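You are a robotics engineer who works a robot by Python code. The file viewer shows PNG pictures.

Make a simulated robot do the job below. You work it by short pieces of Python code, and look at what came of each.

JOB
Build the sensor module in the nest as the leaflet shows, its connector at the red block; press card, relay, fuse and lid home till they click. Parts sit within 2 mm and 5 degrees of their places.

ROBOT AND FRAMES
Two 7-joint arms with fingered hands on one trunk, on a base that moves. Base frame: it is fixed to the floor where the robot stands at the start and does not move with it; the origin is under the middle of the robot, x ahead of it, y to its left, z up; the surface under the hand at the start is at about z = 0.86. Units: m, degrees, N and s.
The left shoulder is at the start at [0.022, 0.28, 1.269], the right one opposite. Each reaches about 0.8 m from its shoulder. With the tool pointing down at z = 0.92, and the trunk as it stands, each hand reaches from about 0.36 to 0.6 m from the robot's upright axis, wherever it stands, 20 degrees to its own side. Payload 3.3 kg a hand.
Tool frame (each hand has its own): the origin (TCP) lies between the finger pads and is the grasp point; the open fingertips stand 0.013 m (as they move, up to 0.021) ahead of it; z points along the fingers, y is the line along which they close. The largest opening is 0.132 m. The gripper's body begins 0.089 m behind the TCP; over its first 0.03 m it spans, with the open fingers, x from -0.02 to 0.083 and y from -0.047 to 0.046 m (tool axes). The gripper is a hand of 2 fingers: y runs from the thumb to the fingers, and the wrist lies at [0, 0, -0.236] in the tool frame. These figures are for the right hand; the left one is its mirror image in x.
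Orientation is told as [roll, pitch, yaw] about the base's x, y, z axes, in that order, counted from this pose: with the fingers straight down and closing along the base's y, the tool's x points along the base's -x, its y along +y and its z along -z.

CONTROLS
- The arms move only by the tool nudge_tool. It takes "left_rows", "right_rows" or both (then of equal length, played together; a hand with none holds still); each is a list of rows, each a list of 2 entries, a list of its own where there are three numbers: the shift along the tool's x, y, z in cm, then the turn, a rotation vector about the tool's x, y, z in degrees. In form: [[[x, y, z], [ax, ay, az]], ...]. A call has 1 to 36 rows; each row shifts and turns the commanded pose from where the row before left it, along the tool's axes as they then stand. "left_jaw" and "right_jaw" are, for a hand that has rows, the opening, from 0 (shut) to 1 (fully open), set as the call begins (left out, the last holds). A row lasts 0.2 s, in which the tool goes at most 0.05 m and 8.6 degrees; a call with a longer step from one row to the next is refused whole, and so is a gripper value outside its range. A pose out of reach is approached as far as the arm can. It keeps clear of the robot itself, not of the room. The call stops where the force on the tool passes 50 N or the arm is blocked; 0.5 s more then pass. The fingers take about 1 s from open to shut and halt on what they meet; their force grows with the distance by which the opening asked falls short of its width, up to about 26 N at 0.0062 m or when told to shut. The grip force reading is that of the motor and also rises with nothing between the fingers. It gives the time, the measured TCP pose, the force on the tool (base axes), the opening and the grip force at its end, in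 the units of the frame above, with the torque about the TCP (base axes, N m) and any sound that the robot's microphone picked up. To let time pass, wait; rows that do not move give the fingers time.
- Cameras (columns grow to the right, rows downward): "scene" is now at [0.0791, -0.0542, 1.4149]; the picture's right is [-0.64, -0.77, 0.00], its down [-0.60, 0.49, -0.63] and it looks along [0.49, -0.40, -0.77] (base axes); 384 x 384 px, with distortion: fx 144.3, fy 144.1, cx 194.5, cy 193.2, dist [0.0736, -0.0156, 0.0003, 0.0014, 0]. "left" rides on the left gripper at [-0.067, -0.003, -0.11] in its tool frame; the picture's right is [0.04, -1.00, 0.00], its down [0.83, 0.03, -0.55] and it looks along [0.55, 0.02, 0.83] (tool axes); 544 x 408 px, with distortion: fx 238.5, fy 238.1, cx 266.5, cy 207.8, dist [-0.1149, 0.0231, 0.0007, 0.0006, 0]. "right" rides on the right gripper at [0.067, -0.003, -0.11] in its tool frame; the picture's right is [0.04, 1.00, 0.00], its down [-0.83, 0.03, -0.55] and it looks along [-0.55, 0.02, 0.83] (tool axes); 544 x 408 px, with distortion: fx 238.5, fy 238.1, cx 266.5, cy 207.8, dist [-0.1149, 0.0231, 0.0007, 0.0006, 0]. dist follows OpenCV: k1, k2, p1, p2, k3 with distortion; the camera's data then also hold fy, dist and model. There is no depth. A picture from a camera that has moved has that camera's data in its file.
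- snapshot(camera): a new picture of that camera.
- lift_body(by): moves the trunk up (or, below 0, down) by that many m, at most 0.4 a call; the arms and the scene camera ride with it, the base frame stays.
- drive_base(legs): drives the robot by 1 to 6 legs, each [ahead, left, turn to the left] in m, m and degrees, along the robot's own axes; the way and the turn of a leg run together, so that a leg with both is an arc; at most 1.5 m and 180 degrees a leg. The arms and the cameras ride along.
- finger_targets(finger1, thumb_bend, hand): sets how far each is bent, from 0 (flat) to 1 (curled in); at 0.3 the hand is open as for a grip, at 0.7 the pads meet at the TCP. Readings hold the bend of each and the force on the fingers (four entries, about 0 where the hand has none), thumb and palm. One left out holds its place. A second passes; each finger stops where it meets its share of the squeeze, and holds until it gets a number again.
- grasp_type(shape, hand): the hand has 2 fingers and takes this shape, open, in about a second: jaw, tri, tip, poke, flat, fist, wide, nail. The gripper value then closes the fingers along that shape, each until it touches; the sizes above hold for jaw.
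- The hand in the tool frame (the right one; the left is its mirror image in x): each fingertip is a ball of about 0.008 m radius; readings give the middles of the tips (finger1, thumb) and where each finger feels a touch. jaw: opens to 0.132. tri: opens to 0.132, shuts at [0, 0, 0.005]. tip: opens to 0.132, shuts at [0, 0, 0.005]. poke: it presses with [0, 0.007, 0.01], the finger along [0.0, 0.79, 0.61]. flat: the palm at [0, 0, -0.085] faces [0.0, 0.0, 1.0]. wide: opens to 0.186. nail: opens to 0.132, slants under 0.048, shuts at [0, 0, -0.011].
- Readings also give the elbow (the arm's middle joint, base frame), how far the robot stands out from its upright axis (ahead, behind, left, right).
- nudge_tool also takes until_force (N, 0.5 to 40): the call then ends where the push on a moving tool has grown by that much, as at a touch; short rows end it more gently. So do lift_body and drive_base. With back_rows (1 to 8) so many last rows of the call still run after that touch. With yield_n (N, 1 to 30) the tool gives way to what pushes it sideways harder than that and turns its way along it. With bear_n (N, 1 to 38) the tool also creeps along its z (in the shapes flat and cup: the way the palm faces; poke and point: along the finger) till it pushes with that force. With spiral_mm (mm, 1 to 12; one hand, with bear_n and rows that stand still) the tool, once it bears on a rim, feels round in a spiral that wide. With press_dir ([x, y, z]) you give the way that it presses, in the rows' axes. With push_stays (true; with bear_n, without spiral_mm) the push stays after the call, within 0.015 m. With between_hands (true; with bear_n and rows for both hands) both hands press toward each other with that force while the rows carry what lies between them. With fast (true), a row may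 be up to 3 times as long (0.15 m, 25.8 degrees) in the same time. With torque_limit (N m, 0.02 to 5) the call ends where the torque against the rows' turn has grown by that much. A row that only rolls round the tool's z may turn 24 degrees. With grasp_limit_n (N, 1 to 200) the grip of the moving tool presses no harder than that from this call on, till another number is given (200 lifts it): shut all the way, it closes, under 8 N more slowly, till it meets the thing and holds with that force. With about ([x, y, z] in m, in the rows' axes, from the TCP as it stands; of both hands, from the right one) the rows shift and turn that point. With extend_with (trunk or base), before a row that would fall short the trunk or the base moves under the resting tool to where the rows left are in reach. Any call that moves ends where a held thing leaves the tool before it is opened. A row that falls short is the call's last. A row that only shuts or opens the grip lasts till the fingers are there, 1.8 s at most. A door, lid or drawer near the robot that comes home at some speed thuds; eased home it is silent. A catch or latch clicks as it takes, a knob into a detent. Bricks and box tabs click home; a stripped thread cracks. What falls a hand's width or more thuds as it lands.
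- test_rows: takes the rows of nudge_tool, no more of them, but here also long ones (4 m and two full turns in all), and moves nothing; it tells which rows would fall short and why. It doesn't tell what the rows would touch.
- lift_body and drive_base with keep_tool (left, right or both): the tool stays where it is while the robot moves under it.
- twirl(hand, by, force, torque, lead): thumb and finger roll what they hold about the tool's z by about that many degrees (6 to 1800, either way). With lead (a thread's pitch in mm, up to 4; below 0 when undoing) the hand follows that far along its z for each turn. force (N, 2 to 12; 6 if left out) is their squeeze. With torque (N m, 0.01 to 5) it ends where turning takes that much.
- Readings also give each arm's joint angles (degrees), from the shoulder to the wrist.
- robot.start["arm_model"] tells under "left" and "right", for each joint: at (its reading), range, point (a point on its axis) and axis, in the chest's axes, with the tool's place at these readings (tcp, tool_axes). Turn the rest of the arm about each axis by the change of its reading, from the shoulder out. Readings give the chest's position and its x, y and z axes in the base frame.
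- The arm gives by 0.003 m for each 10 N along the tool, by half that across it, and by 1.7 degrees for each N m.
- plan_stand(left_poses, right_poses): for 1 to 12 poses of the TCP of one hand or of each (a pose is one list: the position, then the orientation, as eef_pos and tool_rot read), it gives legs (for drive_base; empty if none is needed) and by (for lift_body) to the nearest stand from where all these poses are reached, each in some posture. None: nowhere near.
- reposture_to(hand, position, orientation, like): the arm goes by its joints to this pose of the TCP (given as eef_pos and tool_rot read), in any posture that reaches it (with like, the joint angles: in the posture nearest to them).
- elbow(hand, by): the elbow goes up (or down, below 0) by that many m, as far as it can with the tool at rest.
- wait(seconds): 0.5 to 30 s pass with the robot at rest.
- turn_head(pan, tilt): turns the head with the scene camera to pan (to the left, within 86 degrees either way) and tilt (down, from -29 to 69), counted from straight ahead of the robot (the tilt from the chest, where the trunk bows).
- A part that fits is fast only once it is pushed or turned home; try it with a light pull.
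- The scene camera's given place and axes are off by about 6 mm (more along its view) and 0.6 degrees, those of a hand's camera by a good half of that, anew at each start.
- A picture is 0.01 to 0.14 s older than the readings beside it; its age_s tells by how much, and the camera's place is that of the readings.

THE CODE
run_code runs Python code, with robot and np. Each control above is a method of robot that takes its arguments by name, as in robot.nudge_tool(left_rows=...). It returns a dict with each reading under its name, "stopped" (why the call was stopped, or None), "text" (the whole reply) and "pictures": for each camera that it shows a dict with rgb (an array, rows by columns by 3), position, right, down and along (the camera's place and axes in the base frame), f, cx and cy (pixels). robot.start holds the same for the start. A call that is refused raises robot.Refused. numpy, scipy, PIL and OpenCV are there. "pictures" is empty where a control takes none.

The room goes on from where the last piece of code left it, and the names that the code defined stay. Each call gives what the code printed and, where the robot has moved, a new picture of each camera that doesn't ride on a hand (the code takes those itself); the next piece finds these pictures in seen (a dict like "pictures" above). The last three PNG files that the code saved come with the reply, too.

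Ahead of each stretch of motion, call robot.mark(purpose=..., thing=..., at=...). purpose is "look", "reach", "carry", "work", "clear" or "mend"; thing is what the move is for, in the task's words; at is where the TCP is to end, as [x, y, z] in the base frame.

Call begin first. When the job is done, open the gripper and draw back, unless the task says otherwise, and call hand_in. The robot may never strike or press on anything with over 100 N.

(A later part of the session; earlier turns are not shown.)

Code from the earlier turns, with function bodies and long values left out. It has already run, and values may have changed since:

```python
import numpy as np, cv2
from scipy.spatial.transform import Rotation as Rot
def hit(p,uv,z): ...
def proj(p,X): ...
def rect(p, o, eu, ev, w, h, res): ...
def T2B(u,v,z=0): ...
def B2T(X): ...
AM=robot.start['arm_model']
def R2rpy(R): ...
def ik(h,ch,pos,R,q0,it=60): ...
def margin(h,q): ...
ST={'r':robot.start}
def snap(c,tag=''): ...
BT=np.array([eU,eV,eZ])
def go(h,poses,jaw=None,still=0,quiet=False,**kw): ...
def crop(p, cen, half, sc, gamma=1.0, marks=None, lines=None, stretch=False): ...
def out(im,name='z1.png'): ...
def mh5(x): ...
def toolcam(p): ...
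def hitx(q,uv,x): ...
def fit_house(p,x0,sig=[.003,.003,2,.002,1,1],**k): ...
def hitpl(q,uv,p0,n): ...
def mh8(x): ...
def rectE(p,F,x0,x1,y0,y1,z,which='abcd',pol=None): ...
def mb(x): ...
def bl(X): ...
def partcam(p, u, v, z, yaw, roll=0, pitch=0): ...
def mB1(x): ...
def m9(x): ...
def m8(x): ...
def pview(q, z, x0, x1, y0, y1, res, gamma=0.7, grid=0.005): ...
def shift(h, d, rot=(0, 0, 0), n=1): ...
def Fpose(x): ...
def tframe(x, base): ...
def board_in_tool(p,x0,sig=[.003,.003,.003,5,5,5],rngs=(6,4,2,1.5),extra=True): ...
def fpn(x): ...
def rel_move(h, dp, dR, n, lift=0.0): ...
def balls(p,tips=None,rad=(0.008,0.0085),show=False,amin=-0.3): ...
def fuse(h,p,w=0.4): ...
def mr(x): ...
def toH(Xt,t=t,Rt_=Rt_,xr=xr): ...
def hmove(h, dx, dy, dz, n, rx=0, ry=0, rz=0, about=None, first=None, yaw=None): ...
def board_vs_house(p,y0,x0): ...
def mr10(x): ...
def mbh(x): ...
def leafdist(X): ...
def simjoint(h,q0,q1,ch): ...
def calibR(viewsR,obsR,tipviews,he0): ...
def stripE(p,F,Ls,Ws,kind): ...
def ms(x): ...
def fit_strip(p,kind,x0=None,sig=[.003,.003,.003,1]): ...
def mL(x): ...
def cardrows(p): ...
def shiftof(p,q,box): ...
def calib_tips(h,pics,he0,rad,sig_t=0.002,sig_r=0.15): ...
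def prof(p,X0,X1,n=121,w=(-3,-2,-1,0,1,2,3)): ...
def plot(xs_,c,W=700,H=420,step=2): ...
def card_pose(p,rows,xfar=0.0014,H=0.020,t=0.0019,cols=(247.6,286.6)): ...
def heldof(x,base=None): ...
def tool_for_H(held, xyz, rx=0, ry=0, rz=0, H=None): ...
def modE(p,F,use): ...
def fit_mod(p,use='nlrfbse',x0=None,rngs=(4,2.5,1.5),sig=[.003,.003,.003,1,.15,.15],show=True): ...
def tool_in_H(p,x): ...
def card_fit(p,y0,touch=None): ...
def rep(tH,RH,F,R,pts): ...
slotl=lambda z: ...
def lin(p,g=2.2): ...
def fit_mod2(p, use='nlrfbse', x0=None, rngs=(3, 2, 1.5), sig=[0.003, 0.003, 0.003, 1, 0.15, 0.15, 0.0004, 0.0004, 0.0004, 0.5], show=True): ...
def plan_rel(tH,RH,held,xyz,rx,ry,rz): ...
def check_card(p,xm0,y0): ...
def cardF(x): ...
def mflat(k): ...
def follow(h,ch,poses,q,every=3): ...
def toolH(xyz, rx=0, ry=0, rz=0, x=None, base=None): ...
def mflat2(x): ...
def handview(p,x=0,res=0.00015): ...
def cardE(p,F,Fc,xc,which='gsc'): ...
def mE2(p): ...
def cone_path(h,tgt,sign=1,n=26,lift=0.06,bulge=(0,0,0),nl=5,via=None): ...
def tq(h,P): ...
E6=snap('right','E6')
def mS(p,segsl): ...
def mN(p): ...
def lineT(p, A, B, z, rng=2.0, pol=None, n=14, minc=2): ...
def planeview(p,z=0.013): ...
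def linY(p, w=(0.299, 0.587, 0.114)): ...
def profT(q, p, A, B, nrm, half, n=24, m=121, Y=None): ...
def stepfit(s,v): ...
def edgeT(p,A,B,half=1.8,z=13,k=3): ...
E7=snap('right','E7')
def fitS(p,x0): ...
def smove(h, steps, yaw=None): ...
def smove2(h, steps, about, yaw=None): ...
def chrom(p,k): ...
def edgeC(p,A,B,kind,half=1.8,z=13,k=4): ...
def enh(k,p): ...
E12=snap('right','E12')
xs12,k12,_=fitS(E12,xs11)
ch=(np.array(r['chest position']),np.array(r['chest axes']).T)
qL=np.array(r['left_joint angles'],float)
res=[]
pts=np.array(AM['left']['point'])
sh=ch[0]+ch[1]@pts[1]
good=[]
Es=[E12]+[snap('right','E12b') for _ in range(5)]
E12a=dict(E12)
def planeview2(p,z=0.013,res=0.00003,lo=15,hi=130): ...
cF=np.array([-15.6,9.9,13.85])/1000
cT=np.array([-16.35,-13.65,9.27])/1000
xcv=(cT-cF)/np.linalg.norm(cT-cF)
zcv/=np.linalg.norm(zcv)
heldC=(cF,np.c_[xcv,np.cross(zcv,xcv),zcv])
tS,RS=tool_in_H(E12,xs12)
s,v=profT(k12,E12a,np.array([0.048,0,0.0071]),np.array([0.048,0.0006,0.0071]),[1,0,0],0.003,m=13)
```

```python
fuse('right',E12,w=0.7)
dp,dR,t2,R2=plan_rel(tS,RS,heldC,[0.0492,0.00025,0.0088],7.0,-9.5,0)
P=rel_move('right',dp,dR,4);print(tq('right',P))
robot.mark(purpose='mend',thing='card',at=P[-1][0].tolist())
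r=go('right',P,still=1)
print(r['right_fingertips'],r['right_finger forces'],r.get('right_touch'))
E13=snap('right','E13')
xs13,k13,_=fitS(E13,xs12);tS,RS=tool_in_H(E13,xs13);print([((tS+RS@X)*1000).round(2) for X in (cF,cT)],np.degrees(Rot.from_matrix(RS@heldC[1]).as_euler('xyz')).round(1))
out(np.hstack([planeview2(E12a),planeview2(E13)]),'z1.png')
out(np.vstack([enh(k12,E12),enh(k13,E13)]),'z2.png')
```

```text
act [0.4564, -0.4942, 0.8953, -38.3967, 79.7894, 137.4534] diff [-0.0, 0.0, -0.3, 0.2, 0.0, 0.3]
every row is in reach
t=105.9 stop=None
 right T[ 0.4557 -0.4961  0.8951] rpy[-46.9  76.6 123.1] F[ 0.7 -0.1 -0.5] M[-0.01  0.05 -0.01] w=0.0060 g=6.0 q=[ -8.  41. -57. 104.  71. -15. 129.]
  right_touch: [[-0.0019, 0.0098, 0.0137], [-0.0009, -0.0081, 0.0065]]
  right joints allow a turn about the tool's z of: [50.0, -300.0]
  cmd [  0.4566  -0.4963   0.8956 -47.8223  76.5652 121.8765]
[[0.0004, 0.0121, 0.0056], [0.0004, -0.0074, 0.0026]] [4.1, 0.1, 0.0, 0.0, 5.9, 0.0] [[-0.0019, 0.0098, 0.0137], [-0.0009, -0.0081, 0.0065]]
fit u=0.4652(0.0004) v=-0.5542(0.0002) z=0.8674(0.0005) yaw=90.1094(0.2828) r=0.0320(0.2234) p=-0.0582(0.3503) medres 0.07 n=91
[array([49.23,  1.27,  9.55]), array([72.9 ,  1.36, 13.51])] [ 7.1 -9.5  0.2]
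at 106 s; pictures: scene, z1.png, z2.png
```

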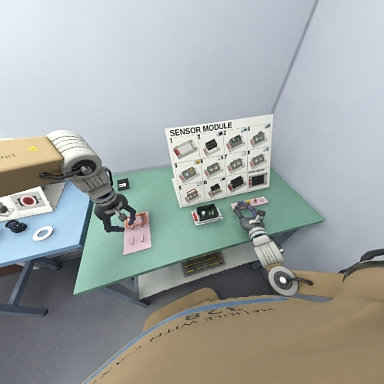

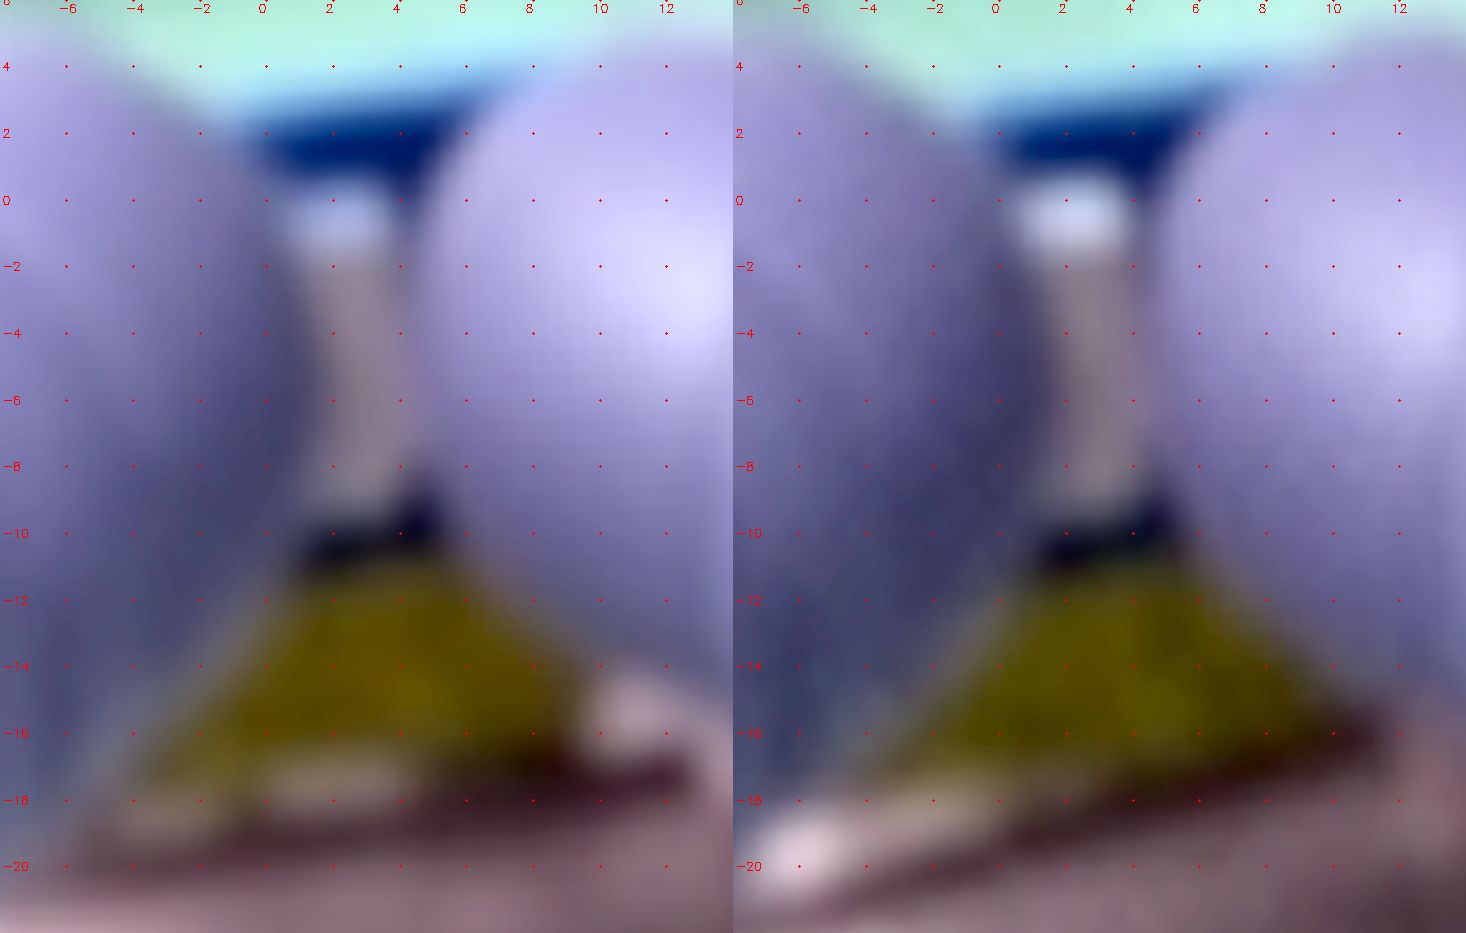

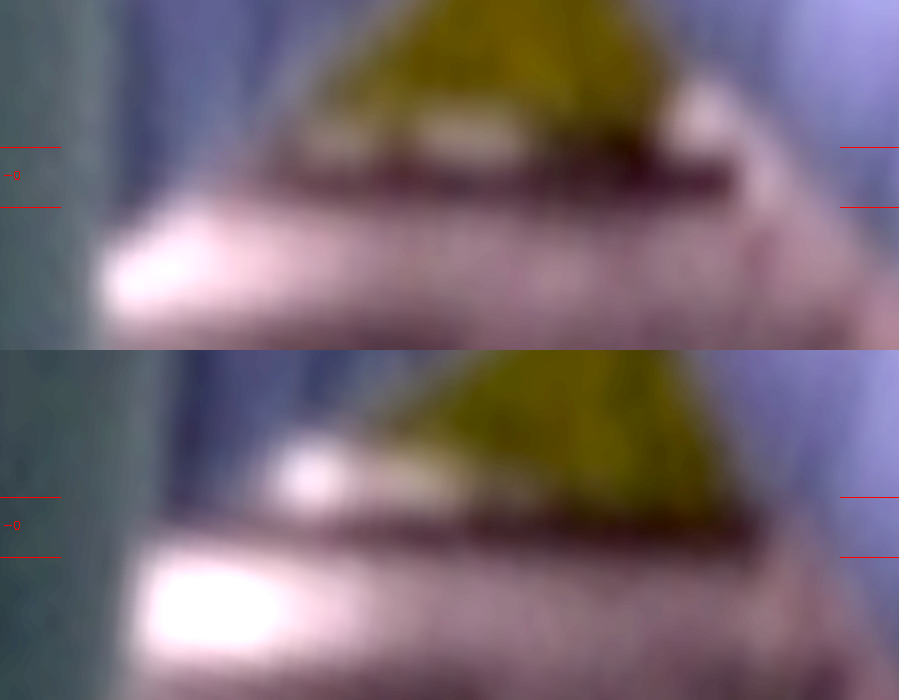

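```python
P=smove2('right',[[-0.2,-0.55,-0.5],[-0.35,-0.9,-1.2],[-0.4,-0.95,-1.9],[-0.4,-0.95,-2.5],[-0.45,-0.9,-3.1],[-0.5,-0.85,-3.7],[-0.55,-0.8,-4.3],[-0.6,-0.75,-4.9],[-0.6,-0.7,-5.5]],cF)
robot.mark(purpose='mend',thing='card',at=P[-1][0].tolist())
r=go('right',P,still=2,until_force=1.8)
print(r['right_fingertips'],r['right_finger forces'],r.get('right_touch'))
E14=snap('right','E14')
xs14,k14,_=fitS(E14,xs13);tS,RS=tool_in_H(E14,xs14);print([((tS+RS@X)*1000).round(2) for X in (cF,cT)],np.degrees(Rot.from_matrix(RS@heldC[1]).as_euler('xyz')).round(1))
out(np.hstack([planeview2(E13),planeview2(E14)]),'z1.png')
out(np.vstack([enh(k13,E13),enh(k14,E14)]),'z2.png')
```

```text
t=108.2 stop=stopped in row 9 (right hand): the force on the tool changed by as much as was asked; the commanded pose now lies on the row's line, as far along as the tool got
 right T[ 0.4571 -0.4958  0.8909] rpy[-47.   76.8 122.8] F[-0.1 -1.4  1.3] M[-0.03 -0.01  0.  ] w=0.0060 g=5.9 q=[ -8.  41. -57. 103.  71. -15. 130.]
  right_touch: [[-0.0012, 0.0097, 0.014], [-0.0004, -0.0089, 0.008]]
  right joints allow a turn about the tool's z of: [50.0, -300.0]
  stopped in row 9 (right hand): the force on the tool changed by as much as was asked; the commanded pose now lies on the row's line, as far along as the tool got
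  cmd [  0.4571  -0.4958   0.8909 -47.      76.8    122.8   ]
[[0.0004, 0.0121, 0.0056], [0.0004, -0.0074, 0.0026]] [4.2, 0.1, 0.0, 0.0, 5.9, 0.0] [[-0.0012, 0.0097, 0.014], [-0.0004, -0.0089, 0.008]]
fit u=0.4662(0.0004) v=-0.5535(0.0002) z=0.8670(0.0005) yaw=90.3193(0.2990) r=0.0098(0.2188) p=-0.0992(0.3617) medres 0.07 n=90
[array([48.83, -0.24,  5.24]), array([72.51, -0.19,  9.16])] [ 7.  -9.4  0.1]
at 108 s; pictures: scene, z1.png, z2.png
```

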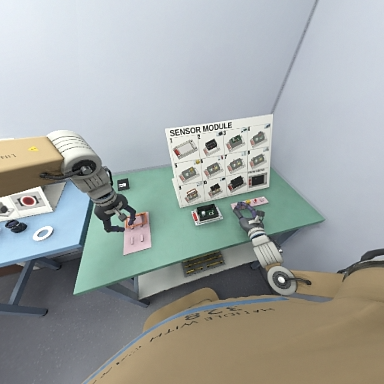

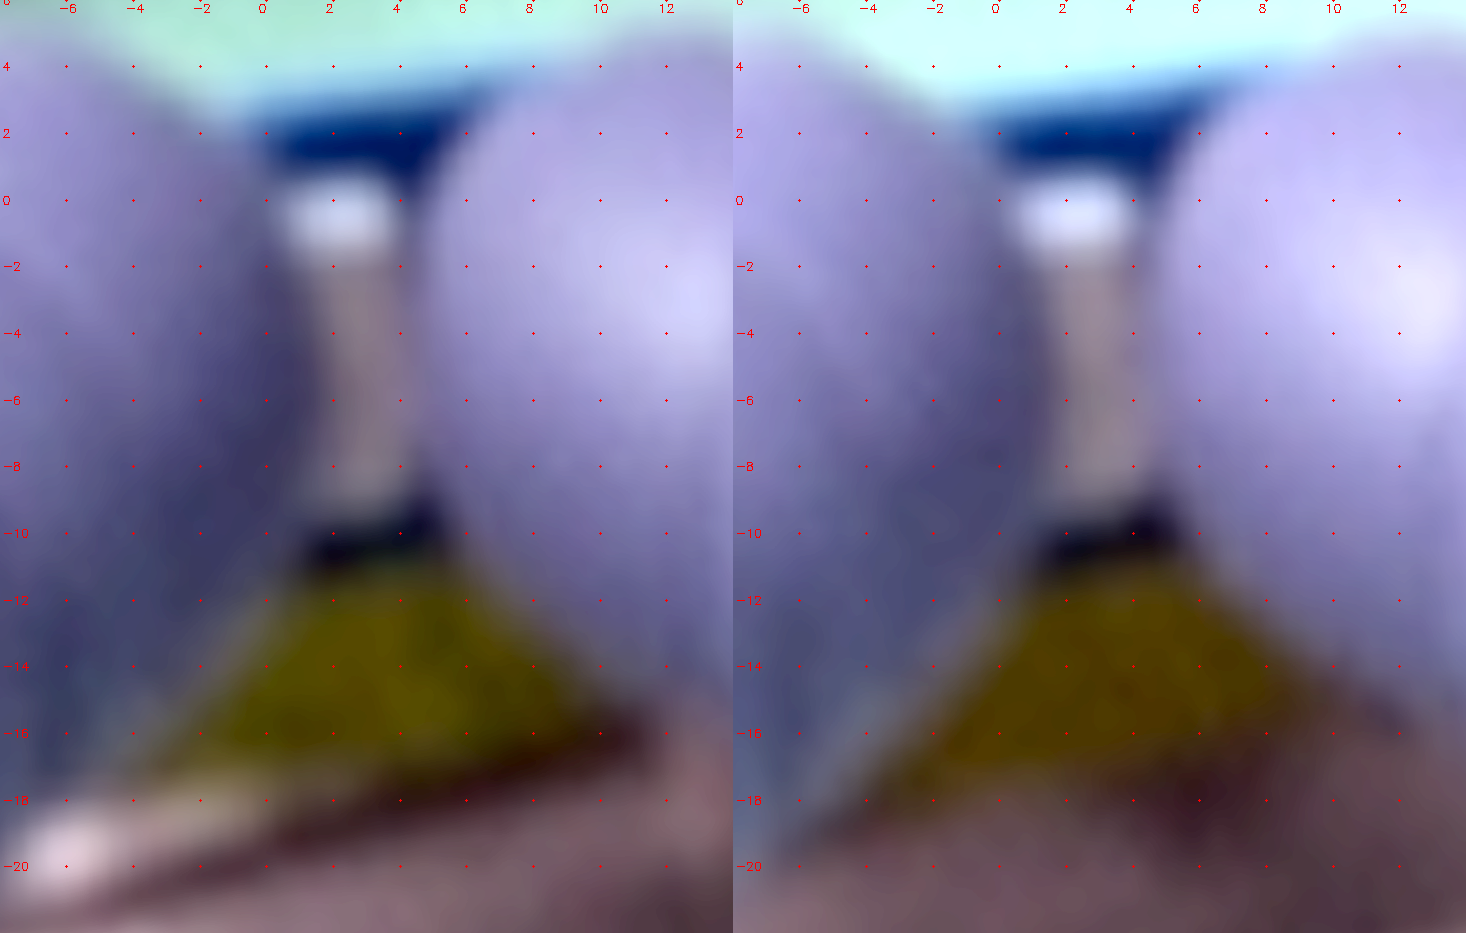

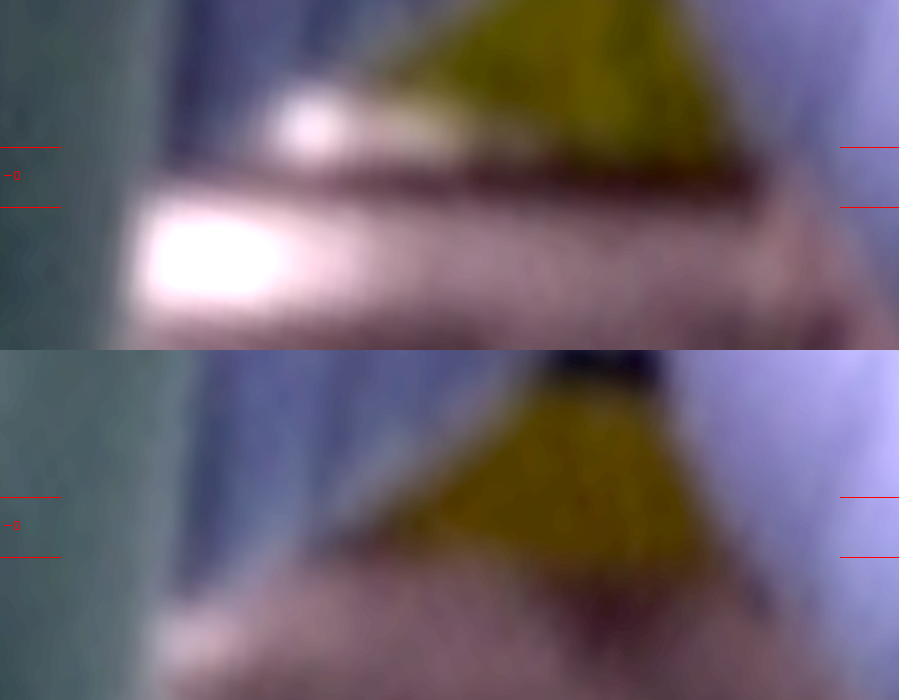

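```python
fuse('right',E14,w=0.35)
P=smove2('right',[[0,-0.1,0.6],[0,-0.6,0.9],[0,-1.1,0.6],[0,-1.1,0.0],[0,-1.1,-0.6],[0,-1.1,-1.2],[0,-1.05,-1.8],[0,-1.0,-2.4],[-0.05,-0.95,-3.0]],cF)
robot.mark(purpose='mend',thing='card',at=P[-1][0].tolist())
r=go('right',P,still=2,until_force=2.2)
print(r['right_fingertips'],r['right_finger forces'],r.get('right_touch'))
E15=snap('right','E15')
xs15,k15,_=fitS(E15,xs14);tS,RS=tool_in_H(E15,xs15);print([((tS+RS@X)*1000).round(2) for X in (cF,cT)],np.degrees(Rot.from_matrix(RS@heldC[1]).as_euler('xyz')).round(1))
out(np.hstack([planeview2(E14),planeview2(E15)]),'z1.png')
out(np.vstack([enh(k14,E14),enh(k15,E15)]),'z2.png')
```

```text
act [0.4569, -0.4958, 0.891, -47.0912, 76.7713, 122.7453] diff [-0.2, -0.0, 0.1, -0.1, -0.0, -0.1]
t=110.2 stop=stopped in row 7 (right hand): the force on the tool changed by as much as was asked; the commanded pose now lies on the row's line, as far along as the tool got
 right T[ 0.4572 -0.4963  0.8908] rpy[-47.   76.7 122.8] F[-2.6 -0.6  2.1] M[-0.03 -0.02 -0.03] w=0.0057 g=6.0 q=[ -8.  41. -57. 103.  70. -15. 130.]
  right_touch: [[-0.0014, 0.0043, 0.0077], [0.0024, -0.008, 0.0074]]
  right joints allow a turn about the tool's z of: [50.0, -300.0]
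  stopped in row 7 (right hand): the force on the tool changed by as much as was asked; the commanded pose now lies on the row's line, as far along as the tool got
  cmd [  0.4572  -0.4963   0.8908 -47.      76.7    122.8   ]
[[-0.0004, 0.0081, 0.0027], [0.0002, -0.0056, 0.003]] [3.9, 0.0, 0.0, 0.0, 8.6, 0.0] [[-0.0014, 0.0043, 0.0077], [0.0024, -0.008, 0.0074]]
fit u=0.4662(0.0004) v=-0.5534(0.0002) z=0.8669(0.0004) yaw=90.2591(0.2814) r=0.0165(0.2162) p=-0.0278(0.3404) medres 0.06 n=92
[array([48.28, -0.35,  5.22]), array([71.95, -0.28,  9.18])] [ 7.1 -9.5  0.2]
at 110 s; pictures: scene, z1.png, z2.png
```

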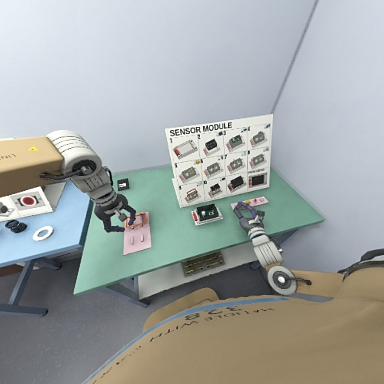

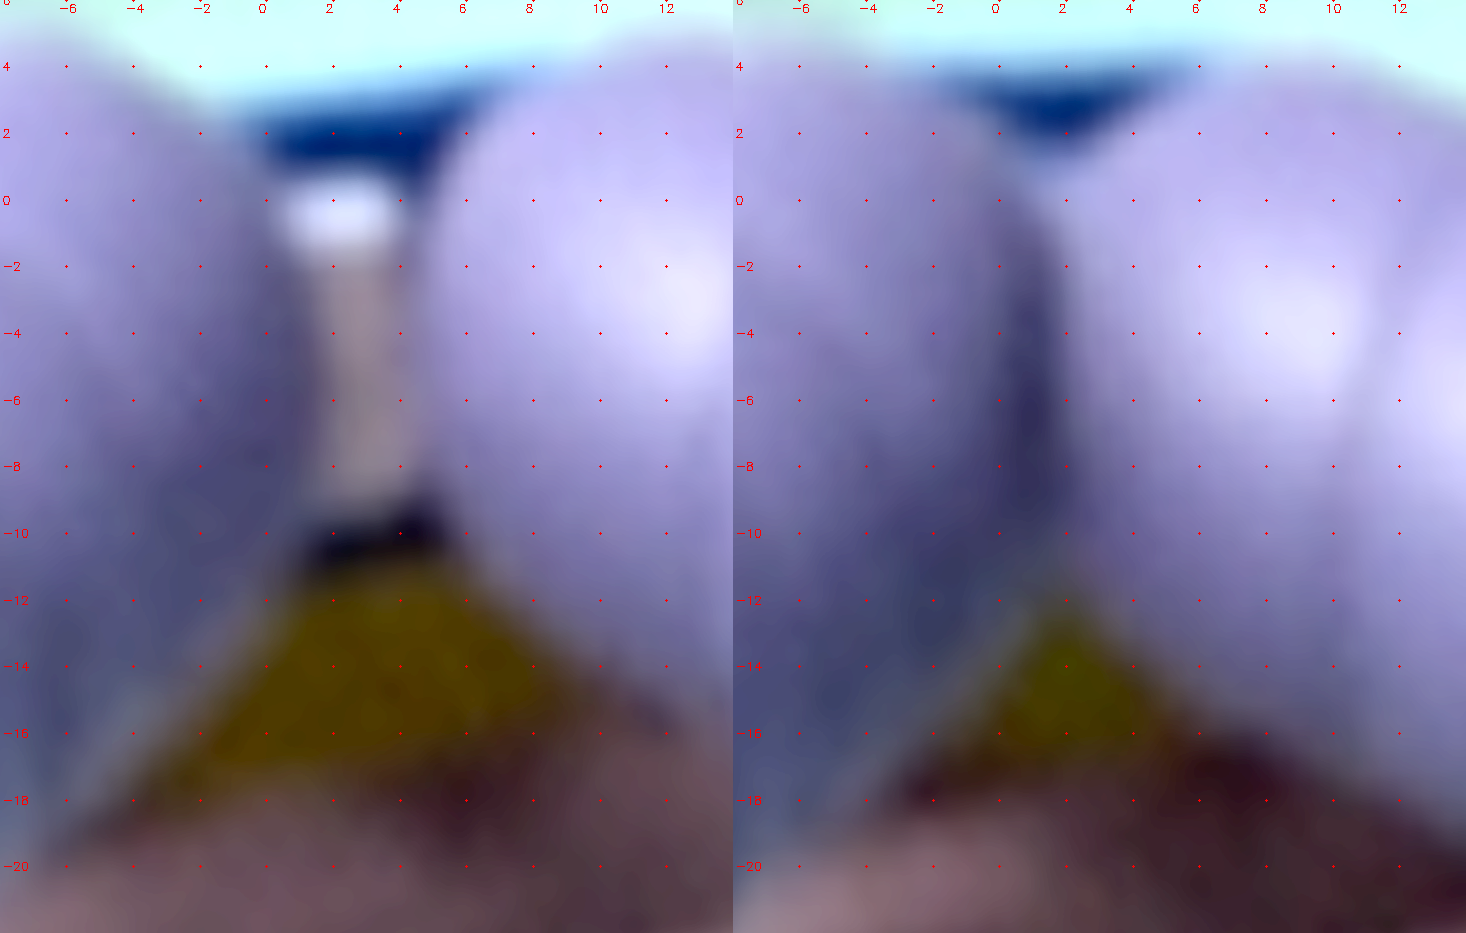

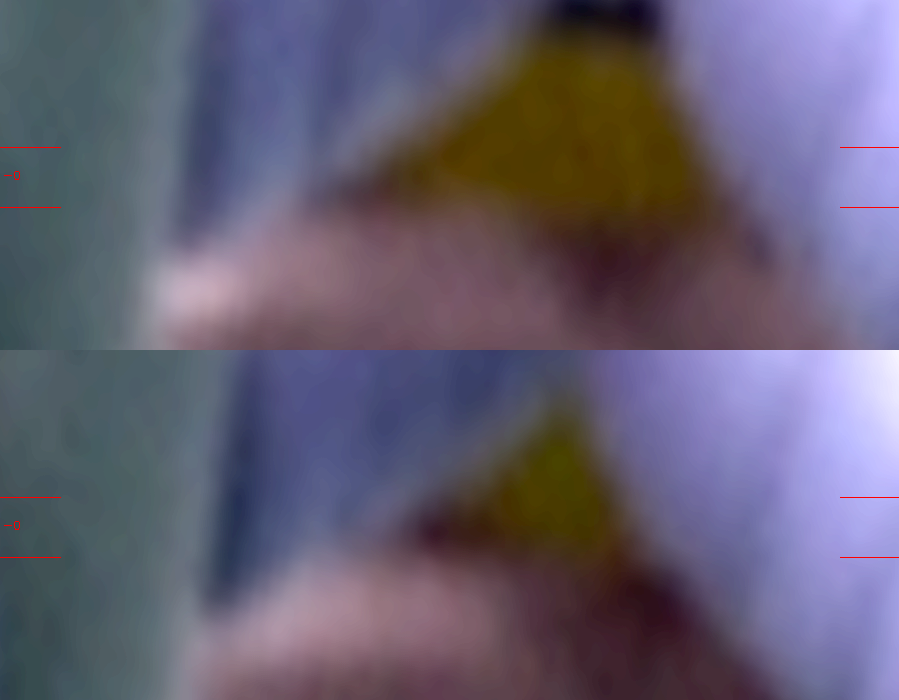

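```python
E15b=snap('right','E15b')
ims=[crop(p,proj(toolcam(p),[-0.012,0,0.012])[0],(40,30),8.5,gamma=0.55)[0][::-1,::-1] for p in (E13,E14,E15,E15b)]
out(np.vstack([np.hstack(ims[:2]),np.hstack(ims[2:])]).copy(),'z1.png')
S2=snap('scene','S2');im,_=crop(S2,proj(S2,T2B(0.467,-0.4935,0.885))[0],(22,22),20);out(im[::-1,::-1].copy(),'z2.png')
print(ST['r']['text'])
```

```text
time_s: 110.2
left_eef_pos: [0.4347, -0.1339, 0.9319]
left_tool_rot: [-0.1, -3.4, -161.5]
left_force: [-0.2, 0.5, -0.5]
left_moment: [0.0, -0.02, 0.02]
left_width: 0.0149
left_finger_force: 0.1
left_shape: jaw
left_bend: [0.65, 0.66]
left_finger forces: [0.0, 0.1, 0.1, 0.0, 0.1, 0.1]
left_fingertips: [[-0.001, 0.0153, 0.0049], [0.0007, -0.0167, 0.0047]]
left_joint angles: [97.3, -1.3, -114.4, 63.7, -70.2, 20.0, 95.1]
left_elbow: [0.3375, 0.0365, 1.2947]
right_eef_pos: [0.308, -0.6004, 0.8908]
right_tool_rot: [-47.0, 76.7, 107.3]
right_force: [-2.7, 0.1, 2.1]
right_moment: [-0.03, -0.01, -0.03]
right_width: 0.0057
right_finger_force: 6.0
right_shape: jaw
right_bend: [0.7, 0.71]
right_finger forces: [3.9, 0.0, 0.0, 0.0, 8.6, 0.0]
right_fingertips: [[-0.0004, 0.0081, 0.0027], [0.0002, -0.0056, 0.003]]
right_touch: [[-0.0014, 0.0043, 0.0077], [0.0024, -0.008, 0.0074]]
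right_joint angles: [-8.0, 40.9, -56.8, 102.9, 70.4, -14.7, 129.6]
right_elbow: [-0.0871, -0.597, 1.0389]
right joints allow a turn about the tool's z of: [50.0, -300.0]
trunk travel left (down, up): [-0.553, 0.208]
robot x, y, heading: [-0.0118, -0.1523, -10.1]
stands out: [0.498, 0.3, 0.339, 0.529]
chest position: [-0.0083, -0.1542, 1.2717]
chest axes: [[0.9849, -0.1726, -0.0127], [0.1726, 0.985, 0.0012], [0.0123, -0.0034, 0.9999]]
head pan, tilt: [-21.9, 48.1]
stopped in row 7 (right hand): the force on the tool changed by as much as was asked; the commanded pose now lies on the row's line, as far along as the tool got
at 110 s; pictures: z1.png, z2.png
```

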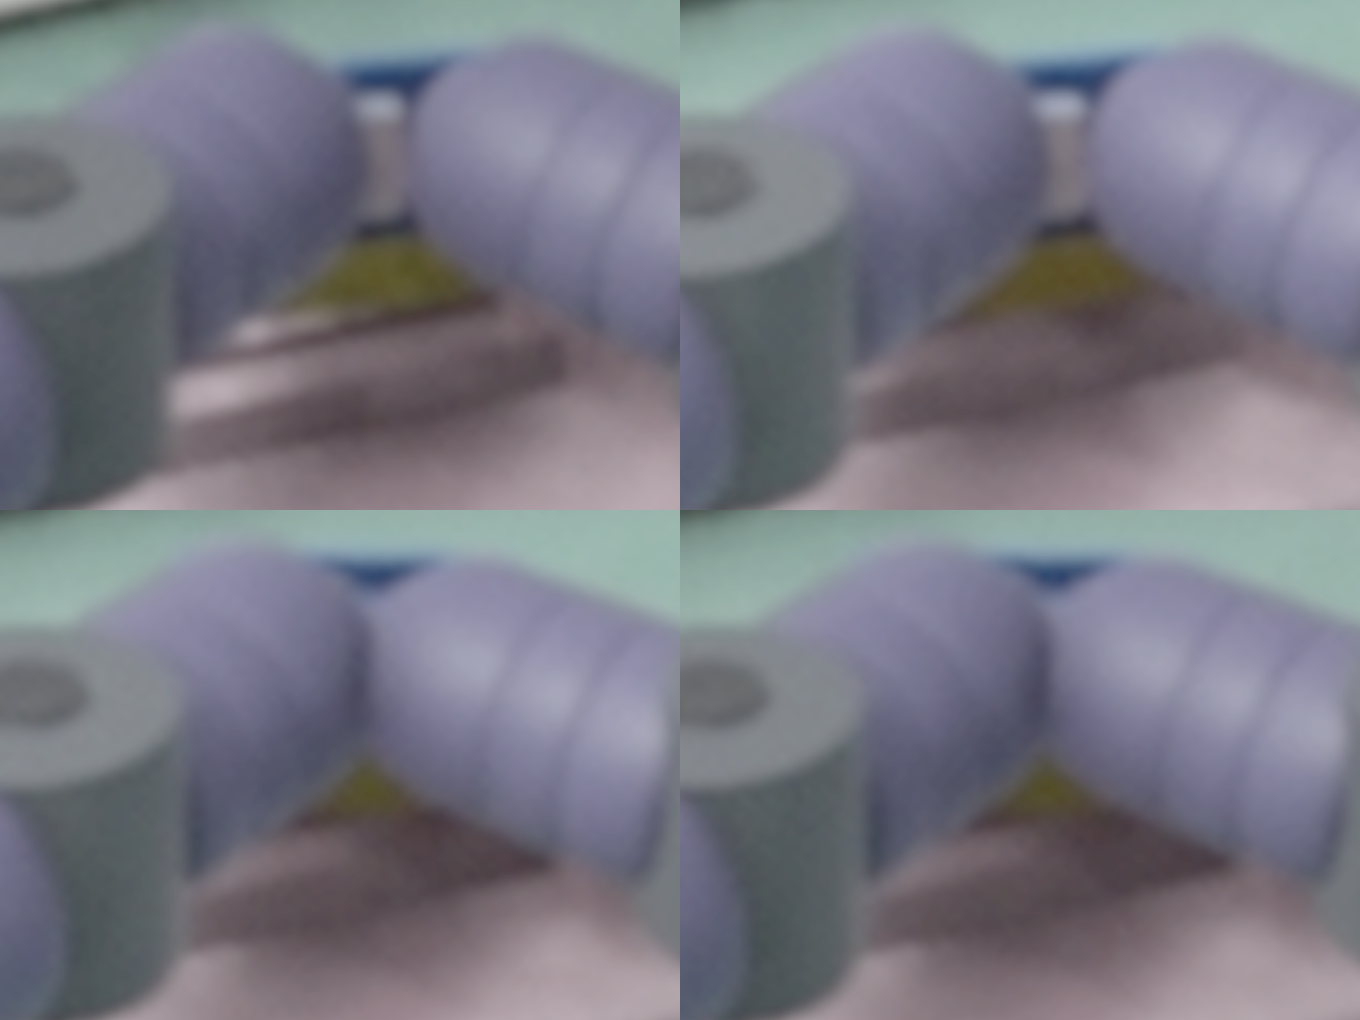

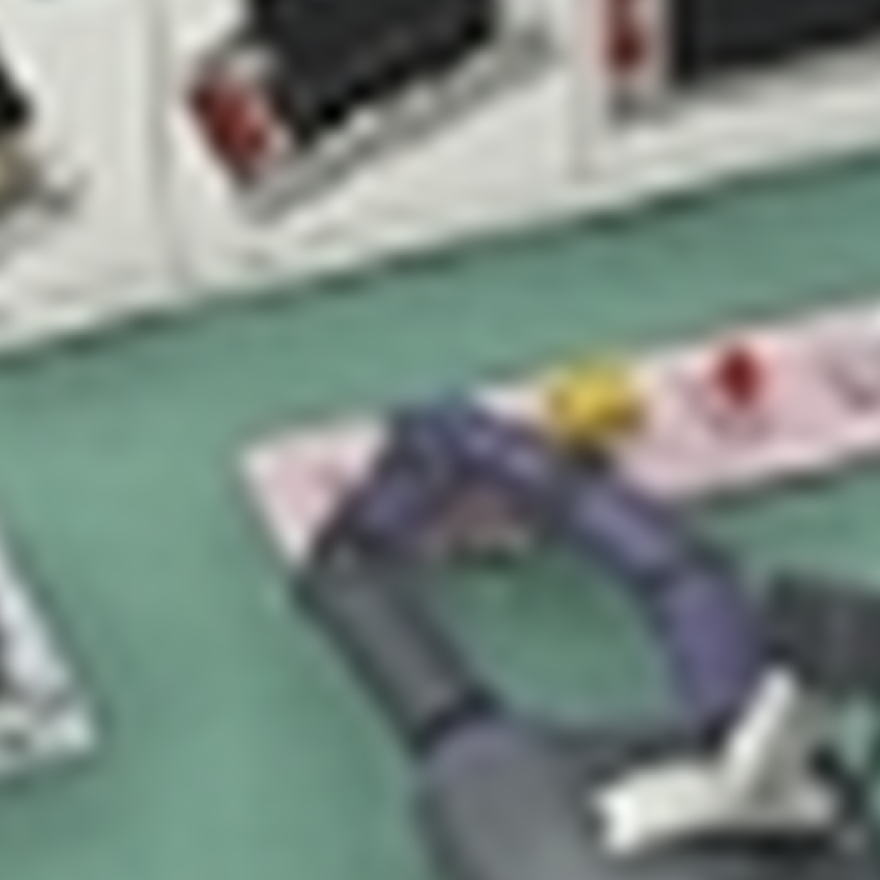

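```python
print('top',edgeC(E15,[3.9,-0.5],[4.2,4.5],'Y',1.3,k=4),edgeC(E14,[2.9,0],[3.6,6],'Y',1.3,k=4))
fuse('right',E15,w=0.35)
P=smove2('right',[[0,0.1,0,0,0,1.5],[0,0.25,0,0,0,3.8],[0,0.35,0,0,0,5.5]],cF)
robot.mark(purpose='mend',thing='card',at=P[-1][0].tolist())
r=go('right',P,still=2)
print(r['right_fingertips'],r['right_finger forces'],r.get('right_touch'))
E16=snap('right','E16')
xs16,k16,_=fitS(E16,xs15);tS,RS=tool_in_H(E16,xs16);print([((tS+RS@X)*1000).round(2) for X in (cF,cT)],np.degrees(Rot.from_matrix(RS@heldC[1]).as_euler('xyz')).round(1))
out(np.hstack([planeview2(E15),planeview2(E16)]),'z1.png')
ims=[crop(p,proj(toolcam(p),[-0.012,0,0.012])[0],(40,30),8.5,gamma=0.55)[0][::-1,::-1] for p in (E15,E16)];out(np.hstack(ims).copy(),'z2.png')
```

```text
top [4.2, 4.21, 4.27, 4.38] slope 2.8 [3.21, 3.37, 3.54, 3.82] slope 7.6
  act [0.457, -0.4963, 0.8909, -47.0743, 76.6899, 122.7584] diff [-0.2, -0.0, 0.1, -0.1, -0.0, -0.0]
t=111.2 stop=None
 right T[ 0.4569 -0.4977  0.8923] rpy[-47.   76.6 128.2] F[-1.1  0.2  2.3] M[-0.02  0.01  0.  ] w=0.0056 g=5.8 q=[ -9.  46. -57. 103.  66. -12. 135.]
  left_mean force: [-0.14, 0.13, 0.23]
  right_mean force: [-0.79, 0.54, 3.03]
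  right_touch: [[-0.0013, 0.0044, 0.0084], [0.0035, -0.0075, 0.0068]]
  right joints allow a turn about the tool's z of: [40.0, -310.0]
  cmd [  0.4559  -0.4973   0.8909 -47.0743  76.6899 128.2584]
[[-0.0004, 0.0081, 0.0027], [0.0002, -0.0056, 0.003]] [4.6, 0.0, 0.0, 0.1, 4.8, 0.1] [[-0.0013, 0.0044, 0.0084], [0.0035, -0.0075, 0.0068]]
fit u=0.4659(0.0004) v=-0.5539(0.0003) z=0.8669(0.0005) yaw=90.2884(0.3297) r=0.0216(0.2059) p=-0.1528(0.3985) medres 0.09 n=97
[array([47.9 , -0.61,  5.06]), array([71.47,  1.62,  9.03])] [ 7.2 -9.5  5.4]
at 111 s; pictures: scene, z1.png, z2.png
```

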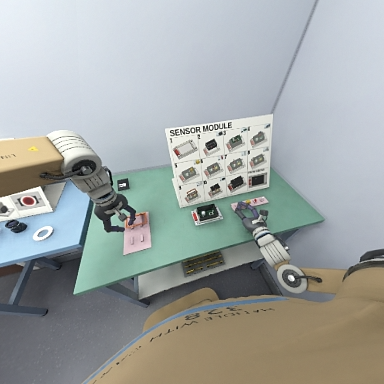

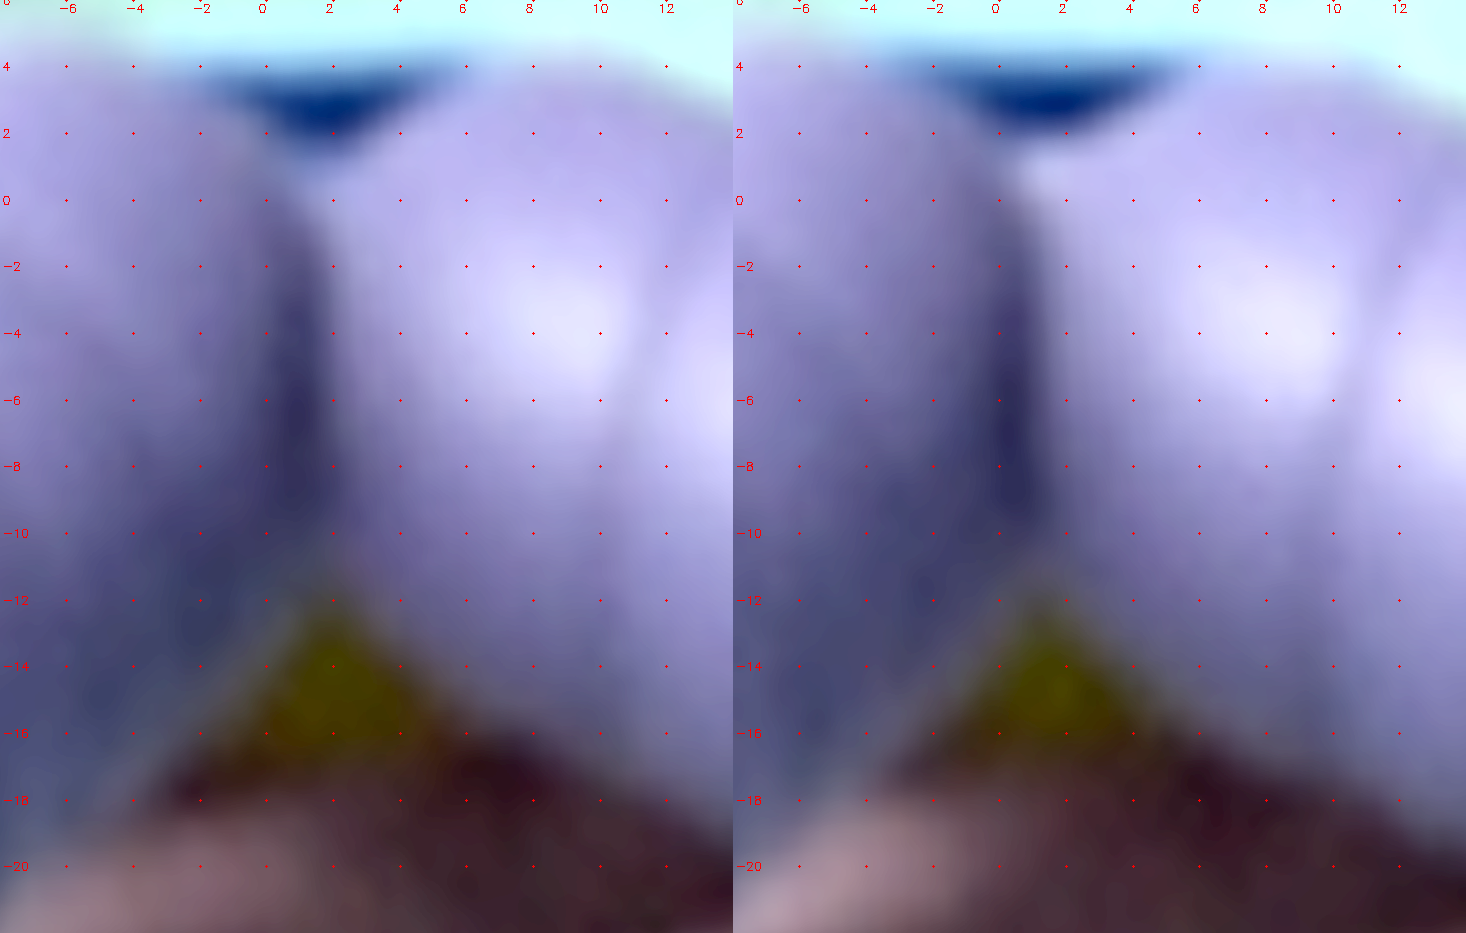

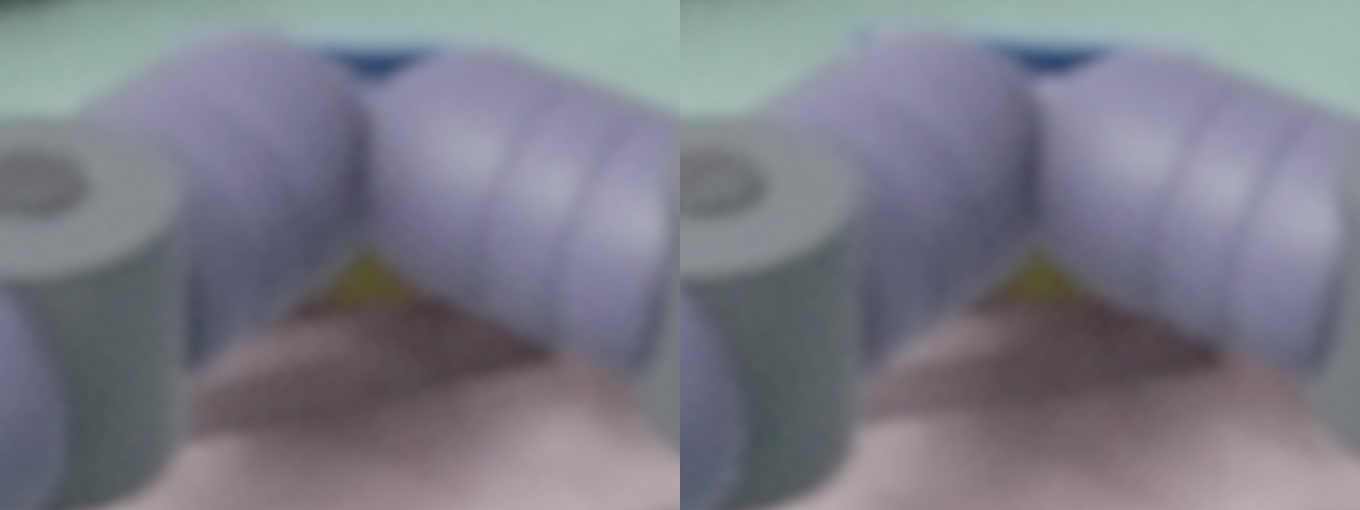

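```python
def planeview3(p,z=0.013,res=0.00003,x0=0.009,h=0.010,lo=60,hi=190):
    tc=toolcam(p);im=rect(tc,[x0,-0.02,z],[0,1,0],[-1,0,0],0.04,h,res).astype(float);m=im.mean(2,keepdims=True);im=m+(im-m)*2;im=(np.clip((im-lo)/(hi-lo),0,1)*255).astype(np.uint8).copy()
    for y in np.arange(-18,19,2):
        cv2.putText(im,'%d'%y,(int((y/1000+0.02)/res)-8,12),0,0.4,(255,0,0),1)
        for x in np.arange(-20,9,2): cv2.drawMarker(im,(int((y/1000+0.02)/res),int((x0-x/1000)/res)),(255,0,0),cv2.MARKER_CROSS,3,1)
    for x in np.arange(-20,9,2): cv2.putText(im,'%d'%x,(2,int((x0-x/1000)/res)+4),0,0.4,(255,0,0),1)
    return im
E16b=snap('right','E16b')
out(np.vstack([planeview3(p) for p in (E15,E16,E16b)]),'z1.png')
tc=toolcam(E16);kk=k16
for X in ([0.0474,0,0.0067],[0.0726,0,0.0067],[0.06,0.0014,0.0067],[0.06,-0.0016,0.0067]):
    Xt=RS.T@(np.array(X)-tS);print(X,'in tool',(Xt*1000).round(1),'apparent',(hit(tc,proj(tc,Xt),0.013)[0]*1000).round(1))
```

```text
[0.0474, 0, 0.0067] in tool [-14.   10.2  13. ] apparent [-14.   10.2  13. ]
[0.0726, 0, 0.0067] in tool [-18.6 -14.5  11.1] apparent [-19.9 -14.7  13. ]
[0.06, 0.0014, 0.0067] in tool [-16.5  -2.   10.7] apparent [-18.1  -2.   13. ]
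[0.06, -0.0016, 0.0067] in tool [-16.1  -2.3  13.7] apparent [-15.6  -2.3  13. ]
at 111 s; pictures: z1.png
```

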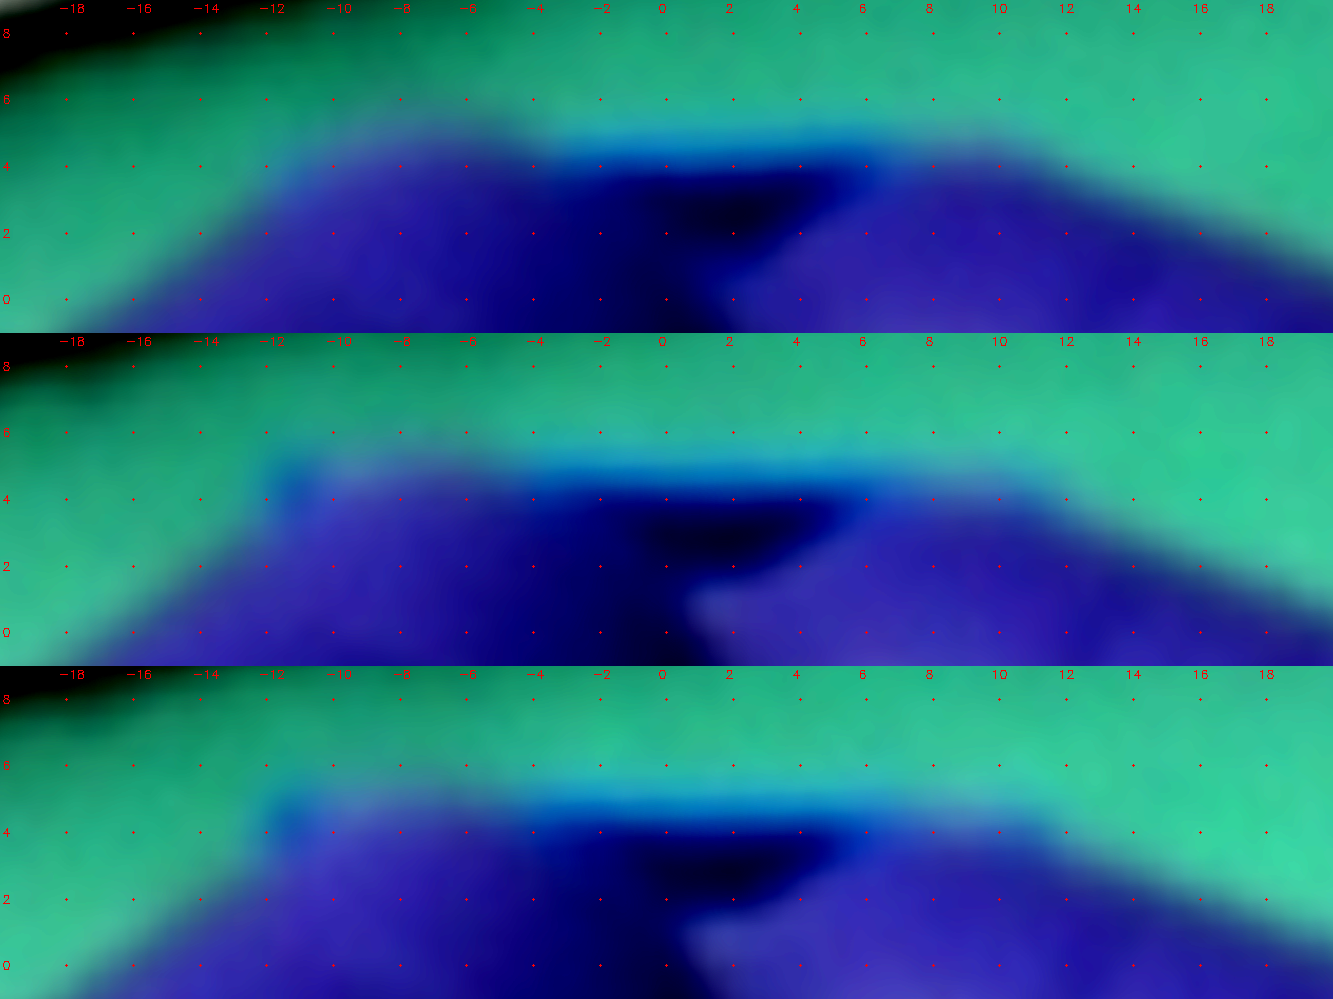

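```python
cF=np.array([-14.45,9.3,12.25])/1000;cT=np.array([-11.9,-14.1,7.7])/1000
xcv=(cT-cF)/np.linalg.norm(cT-cF);zcv=np.array([1.,0,0])-xcv*xcv[0];zcv/=np.linalg.norm(zcv);heldC=(cF,np.c_[xcv,np.cross(zcv,xcv),zcv])
def repC(p,x):
    tS,RS=tool_in_H(p,x);print(p['tag'],[((tS+RS@X)*1000).round(2) for X in (cF,cT)],np.degrees(Rot.from_matrix(RS@heldC[1]).as_euler('xyz')).round(1));return tS,RS
tS,RS=repC(E16,xs16)
P=smove2('right',[[0,0,1.5],[0.2,-0.2,3.0,0,1,-1],[0.7,-0.8,3.7,0,3,-3],[1.1,-1.3,3.7,0,5,-5]],cF)
robot.mark(purpose='mend',thing='card',at=P[-1][0].tolist())
r=go('right',P,still=1)
print(r['right_fingertips'],r['right_finger forces'],r.get('right_touch'))
E17=snap('right','E17')
xs17,k17,_=fitS(E17,xs16);tS,RS=repC(E17,xs17)
ims=[crop(p,proj(toolcam(p),[-0.012,0,0.012])[0],(40,30),8.5,gamma=0.55)[0][::-1,::-1] for p in (E16,E17)];out(np.hstack(ims).copy(),'z2.png')
out(np.hstack([planeview2(E16),planeview2(E17)]),'z1.png')
```

```text
E16 [array([48.4 ,  0.74,  6.54]), array([71.22,  2.49, 13.68])] [  7.4 -17.3   4.4]
t=113.0 stop=stopped in row 5 (right hand): the held thing left the tool; the commanded pose is now the measured one
 right T[ 0.4596 -0.4943  0.8929] rpy[-30.8  80.4 139.3] F[-0.3  0.3 -0.6] M[-0.01 -0.03  0.  ] w=0.0000 g=5.8 q=[ -8.  40. -57. 103.  71. -14. 124.]
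  right joints allow a turn about the tool's z of: [50.0, -300.0]
  stopped in row 5 (right hand): the held thing left the tool; the commanded pose is now the measured one
  cmd [  0.4596  -0.4943   0.8929 -30.8     80.4    139.3   ]
[[0.0003, 0.0076, 0.0051], [-0.0005, -0.0033, 0.0055]] [0.1, 0.0, 0.1, 0.0, 0.0, 0.0] None
fit u=0.4666(0.0004) v=-0.5531(0.0002) z=0.8662(0.0005) yaw=90.2579(0.2864) r=0.0957(0.2372) p=-0.0890(0.3575) medres 0.08 n=88
E17 [array([49.98, -0.67,  9.13]), array([73.38, -0.8 , 14.33])] [  7.3 -12.5  -0.3]
at 113 s; pictures: scene, z2.png, z1.png
```

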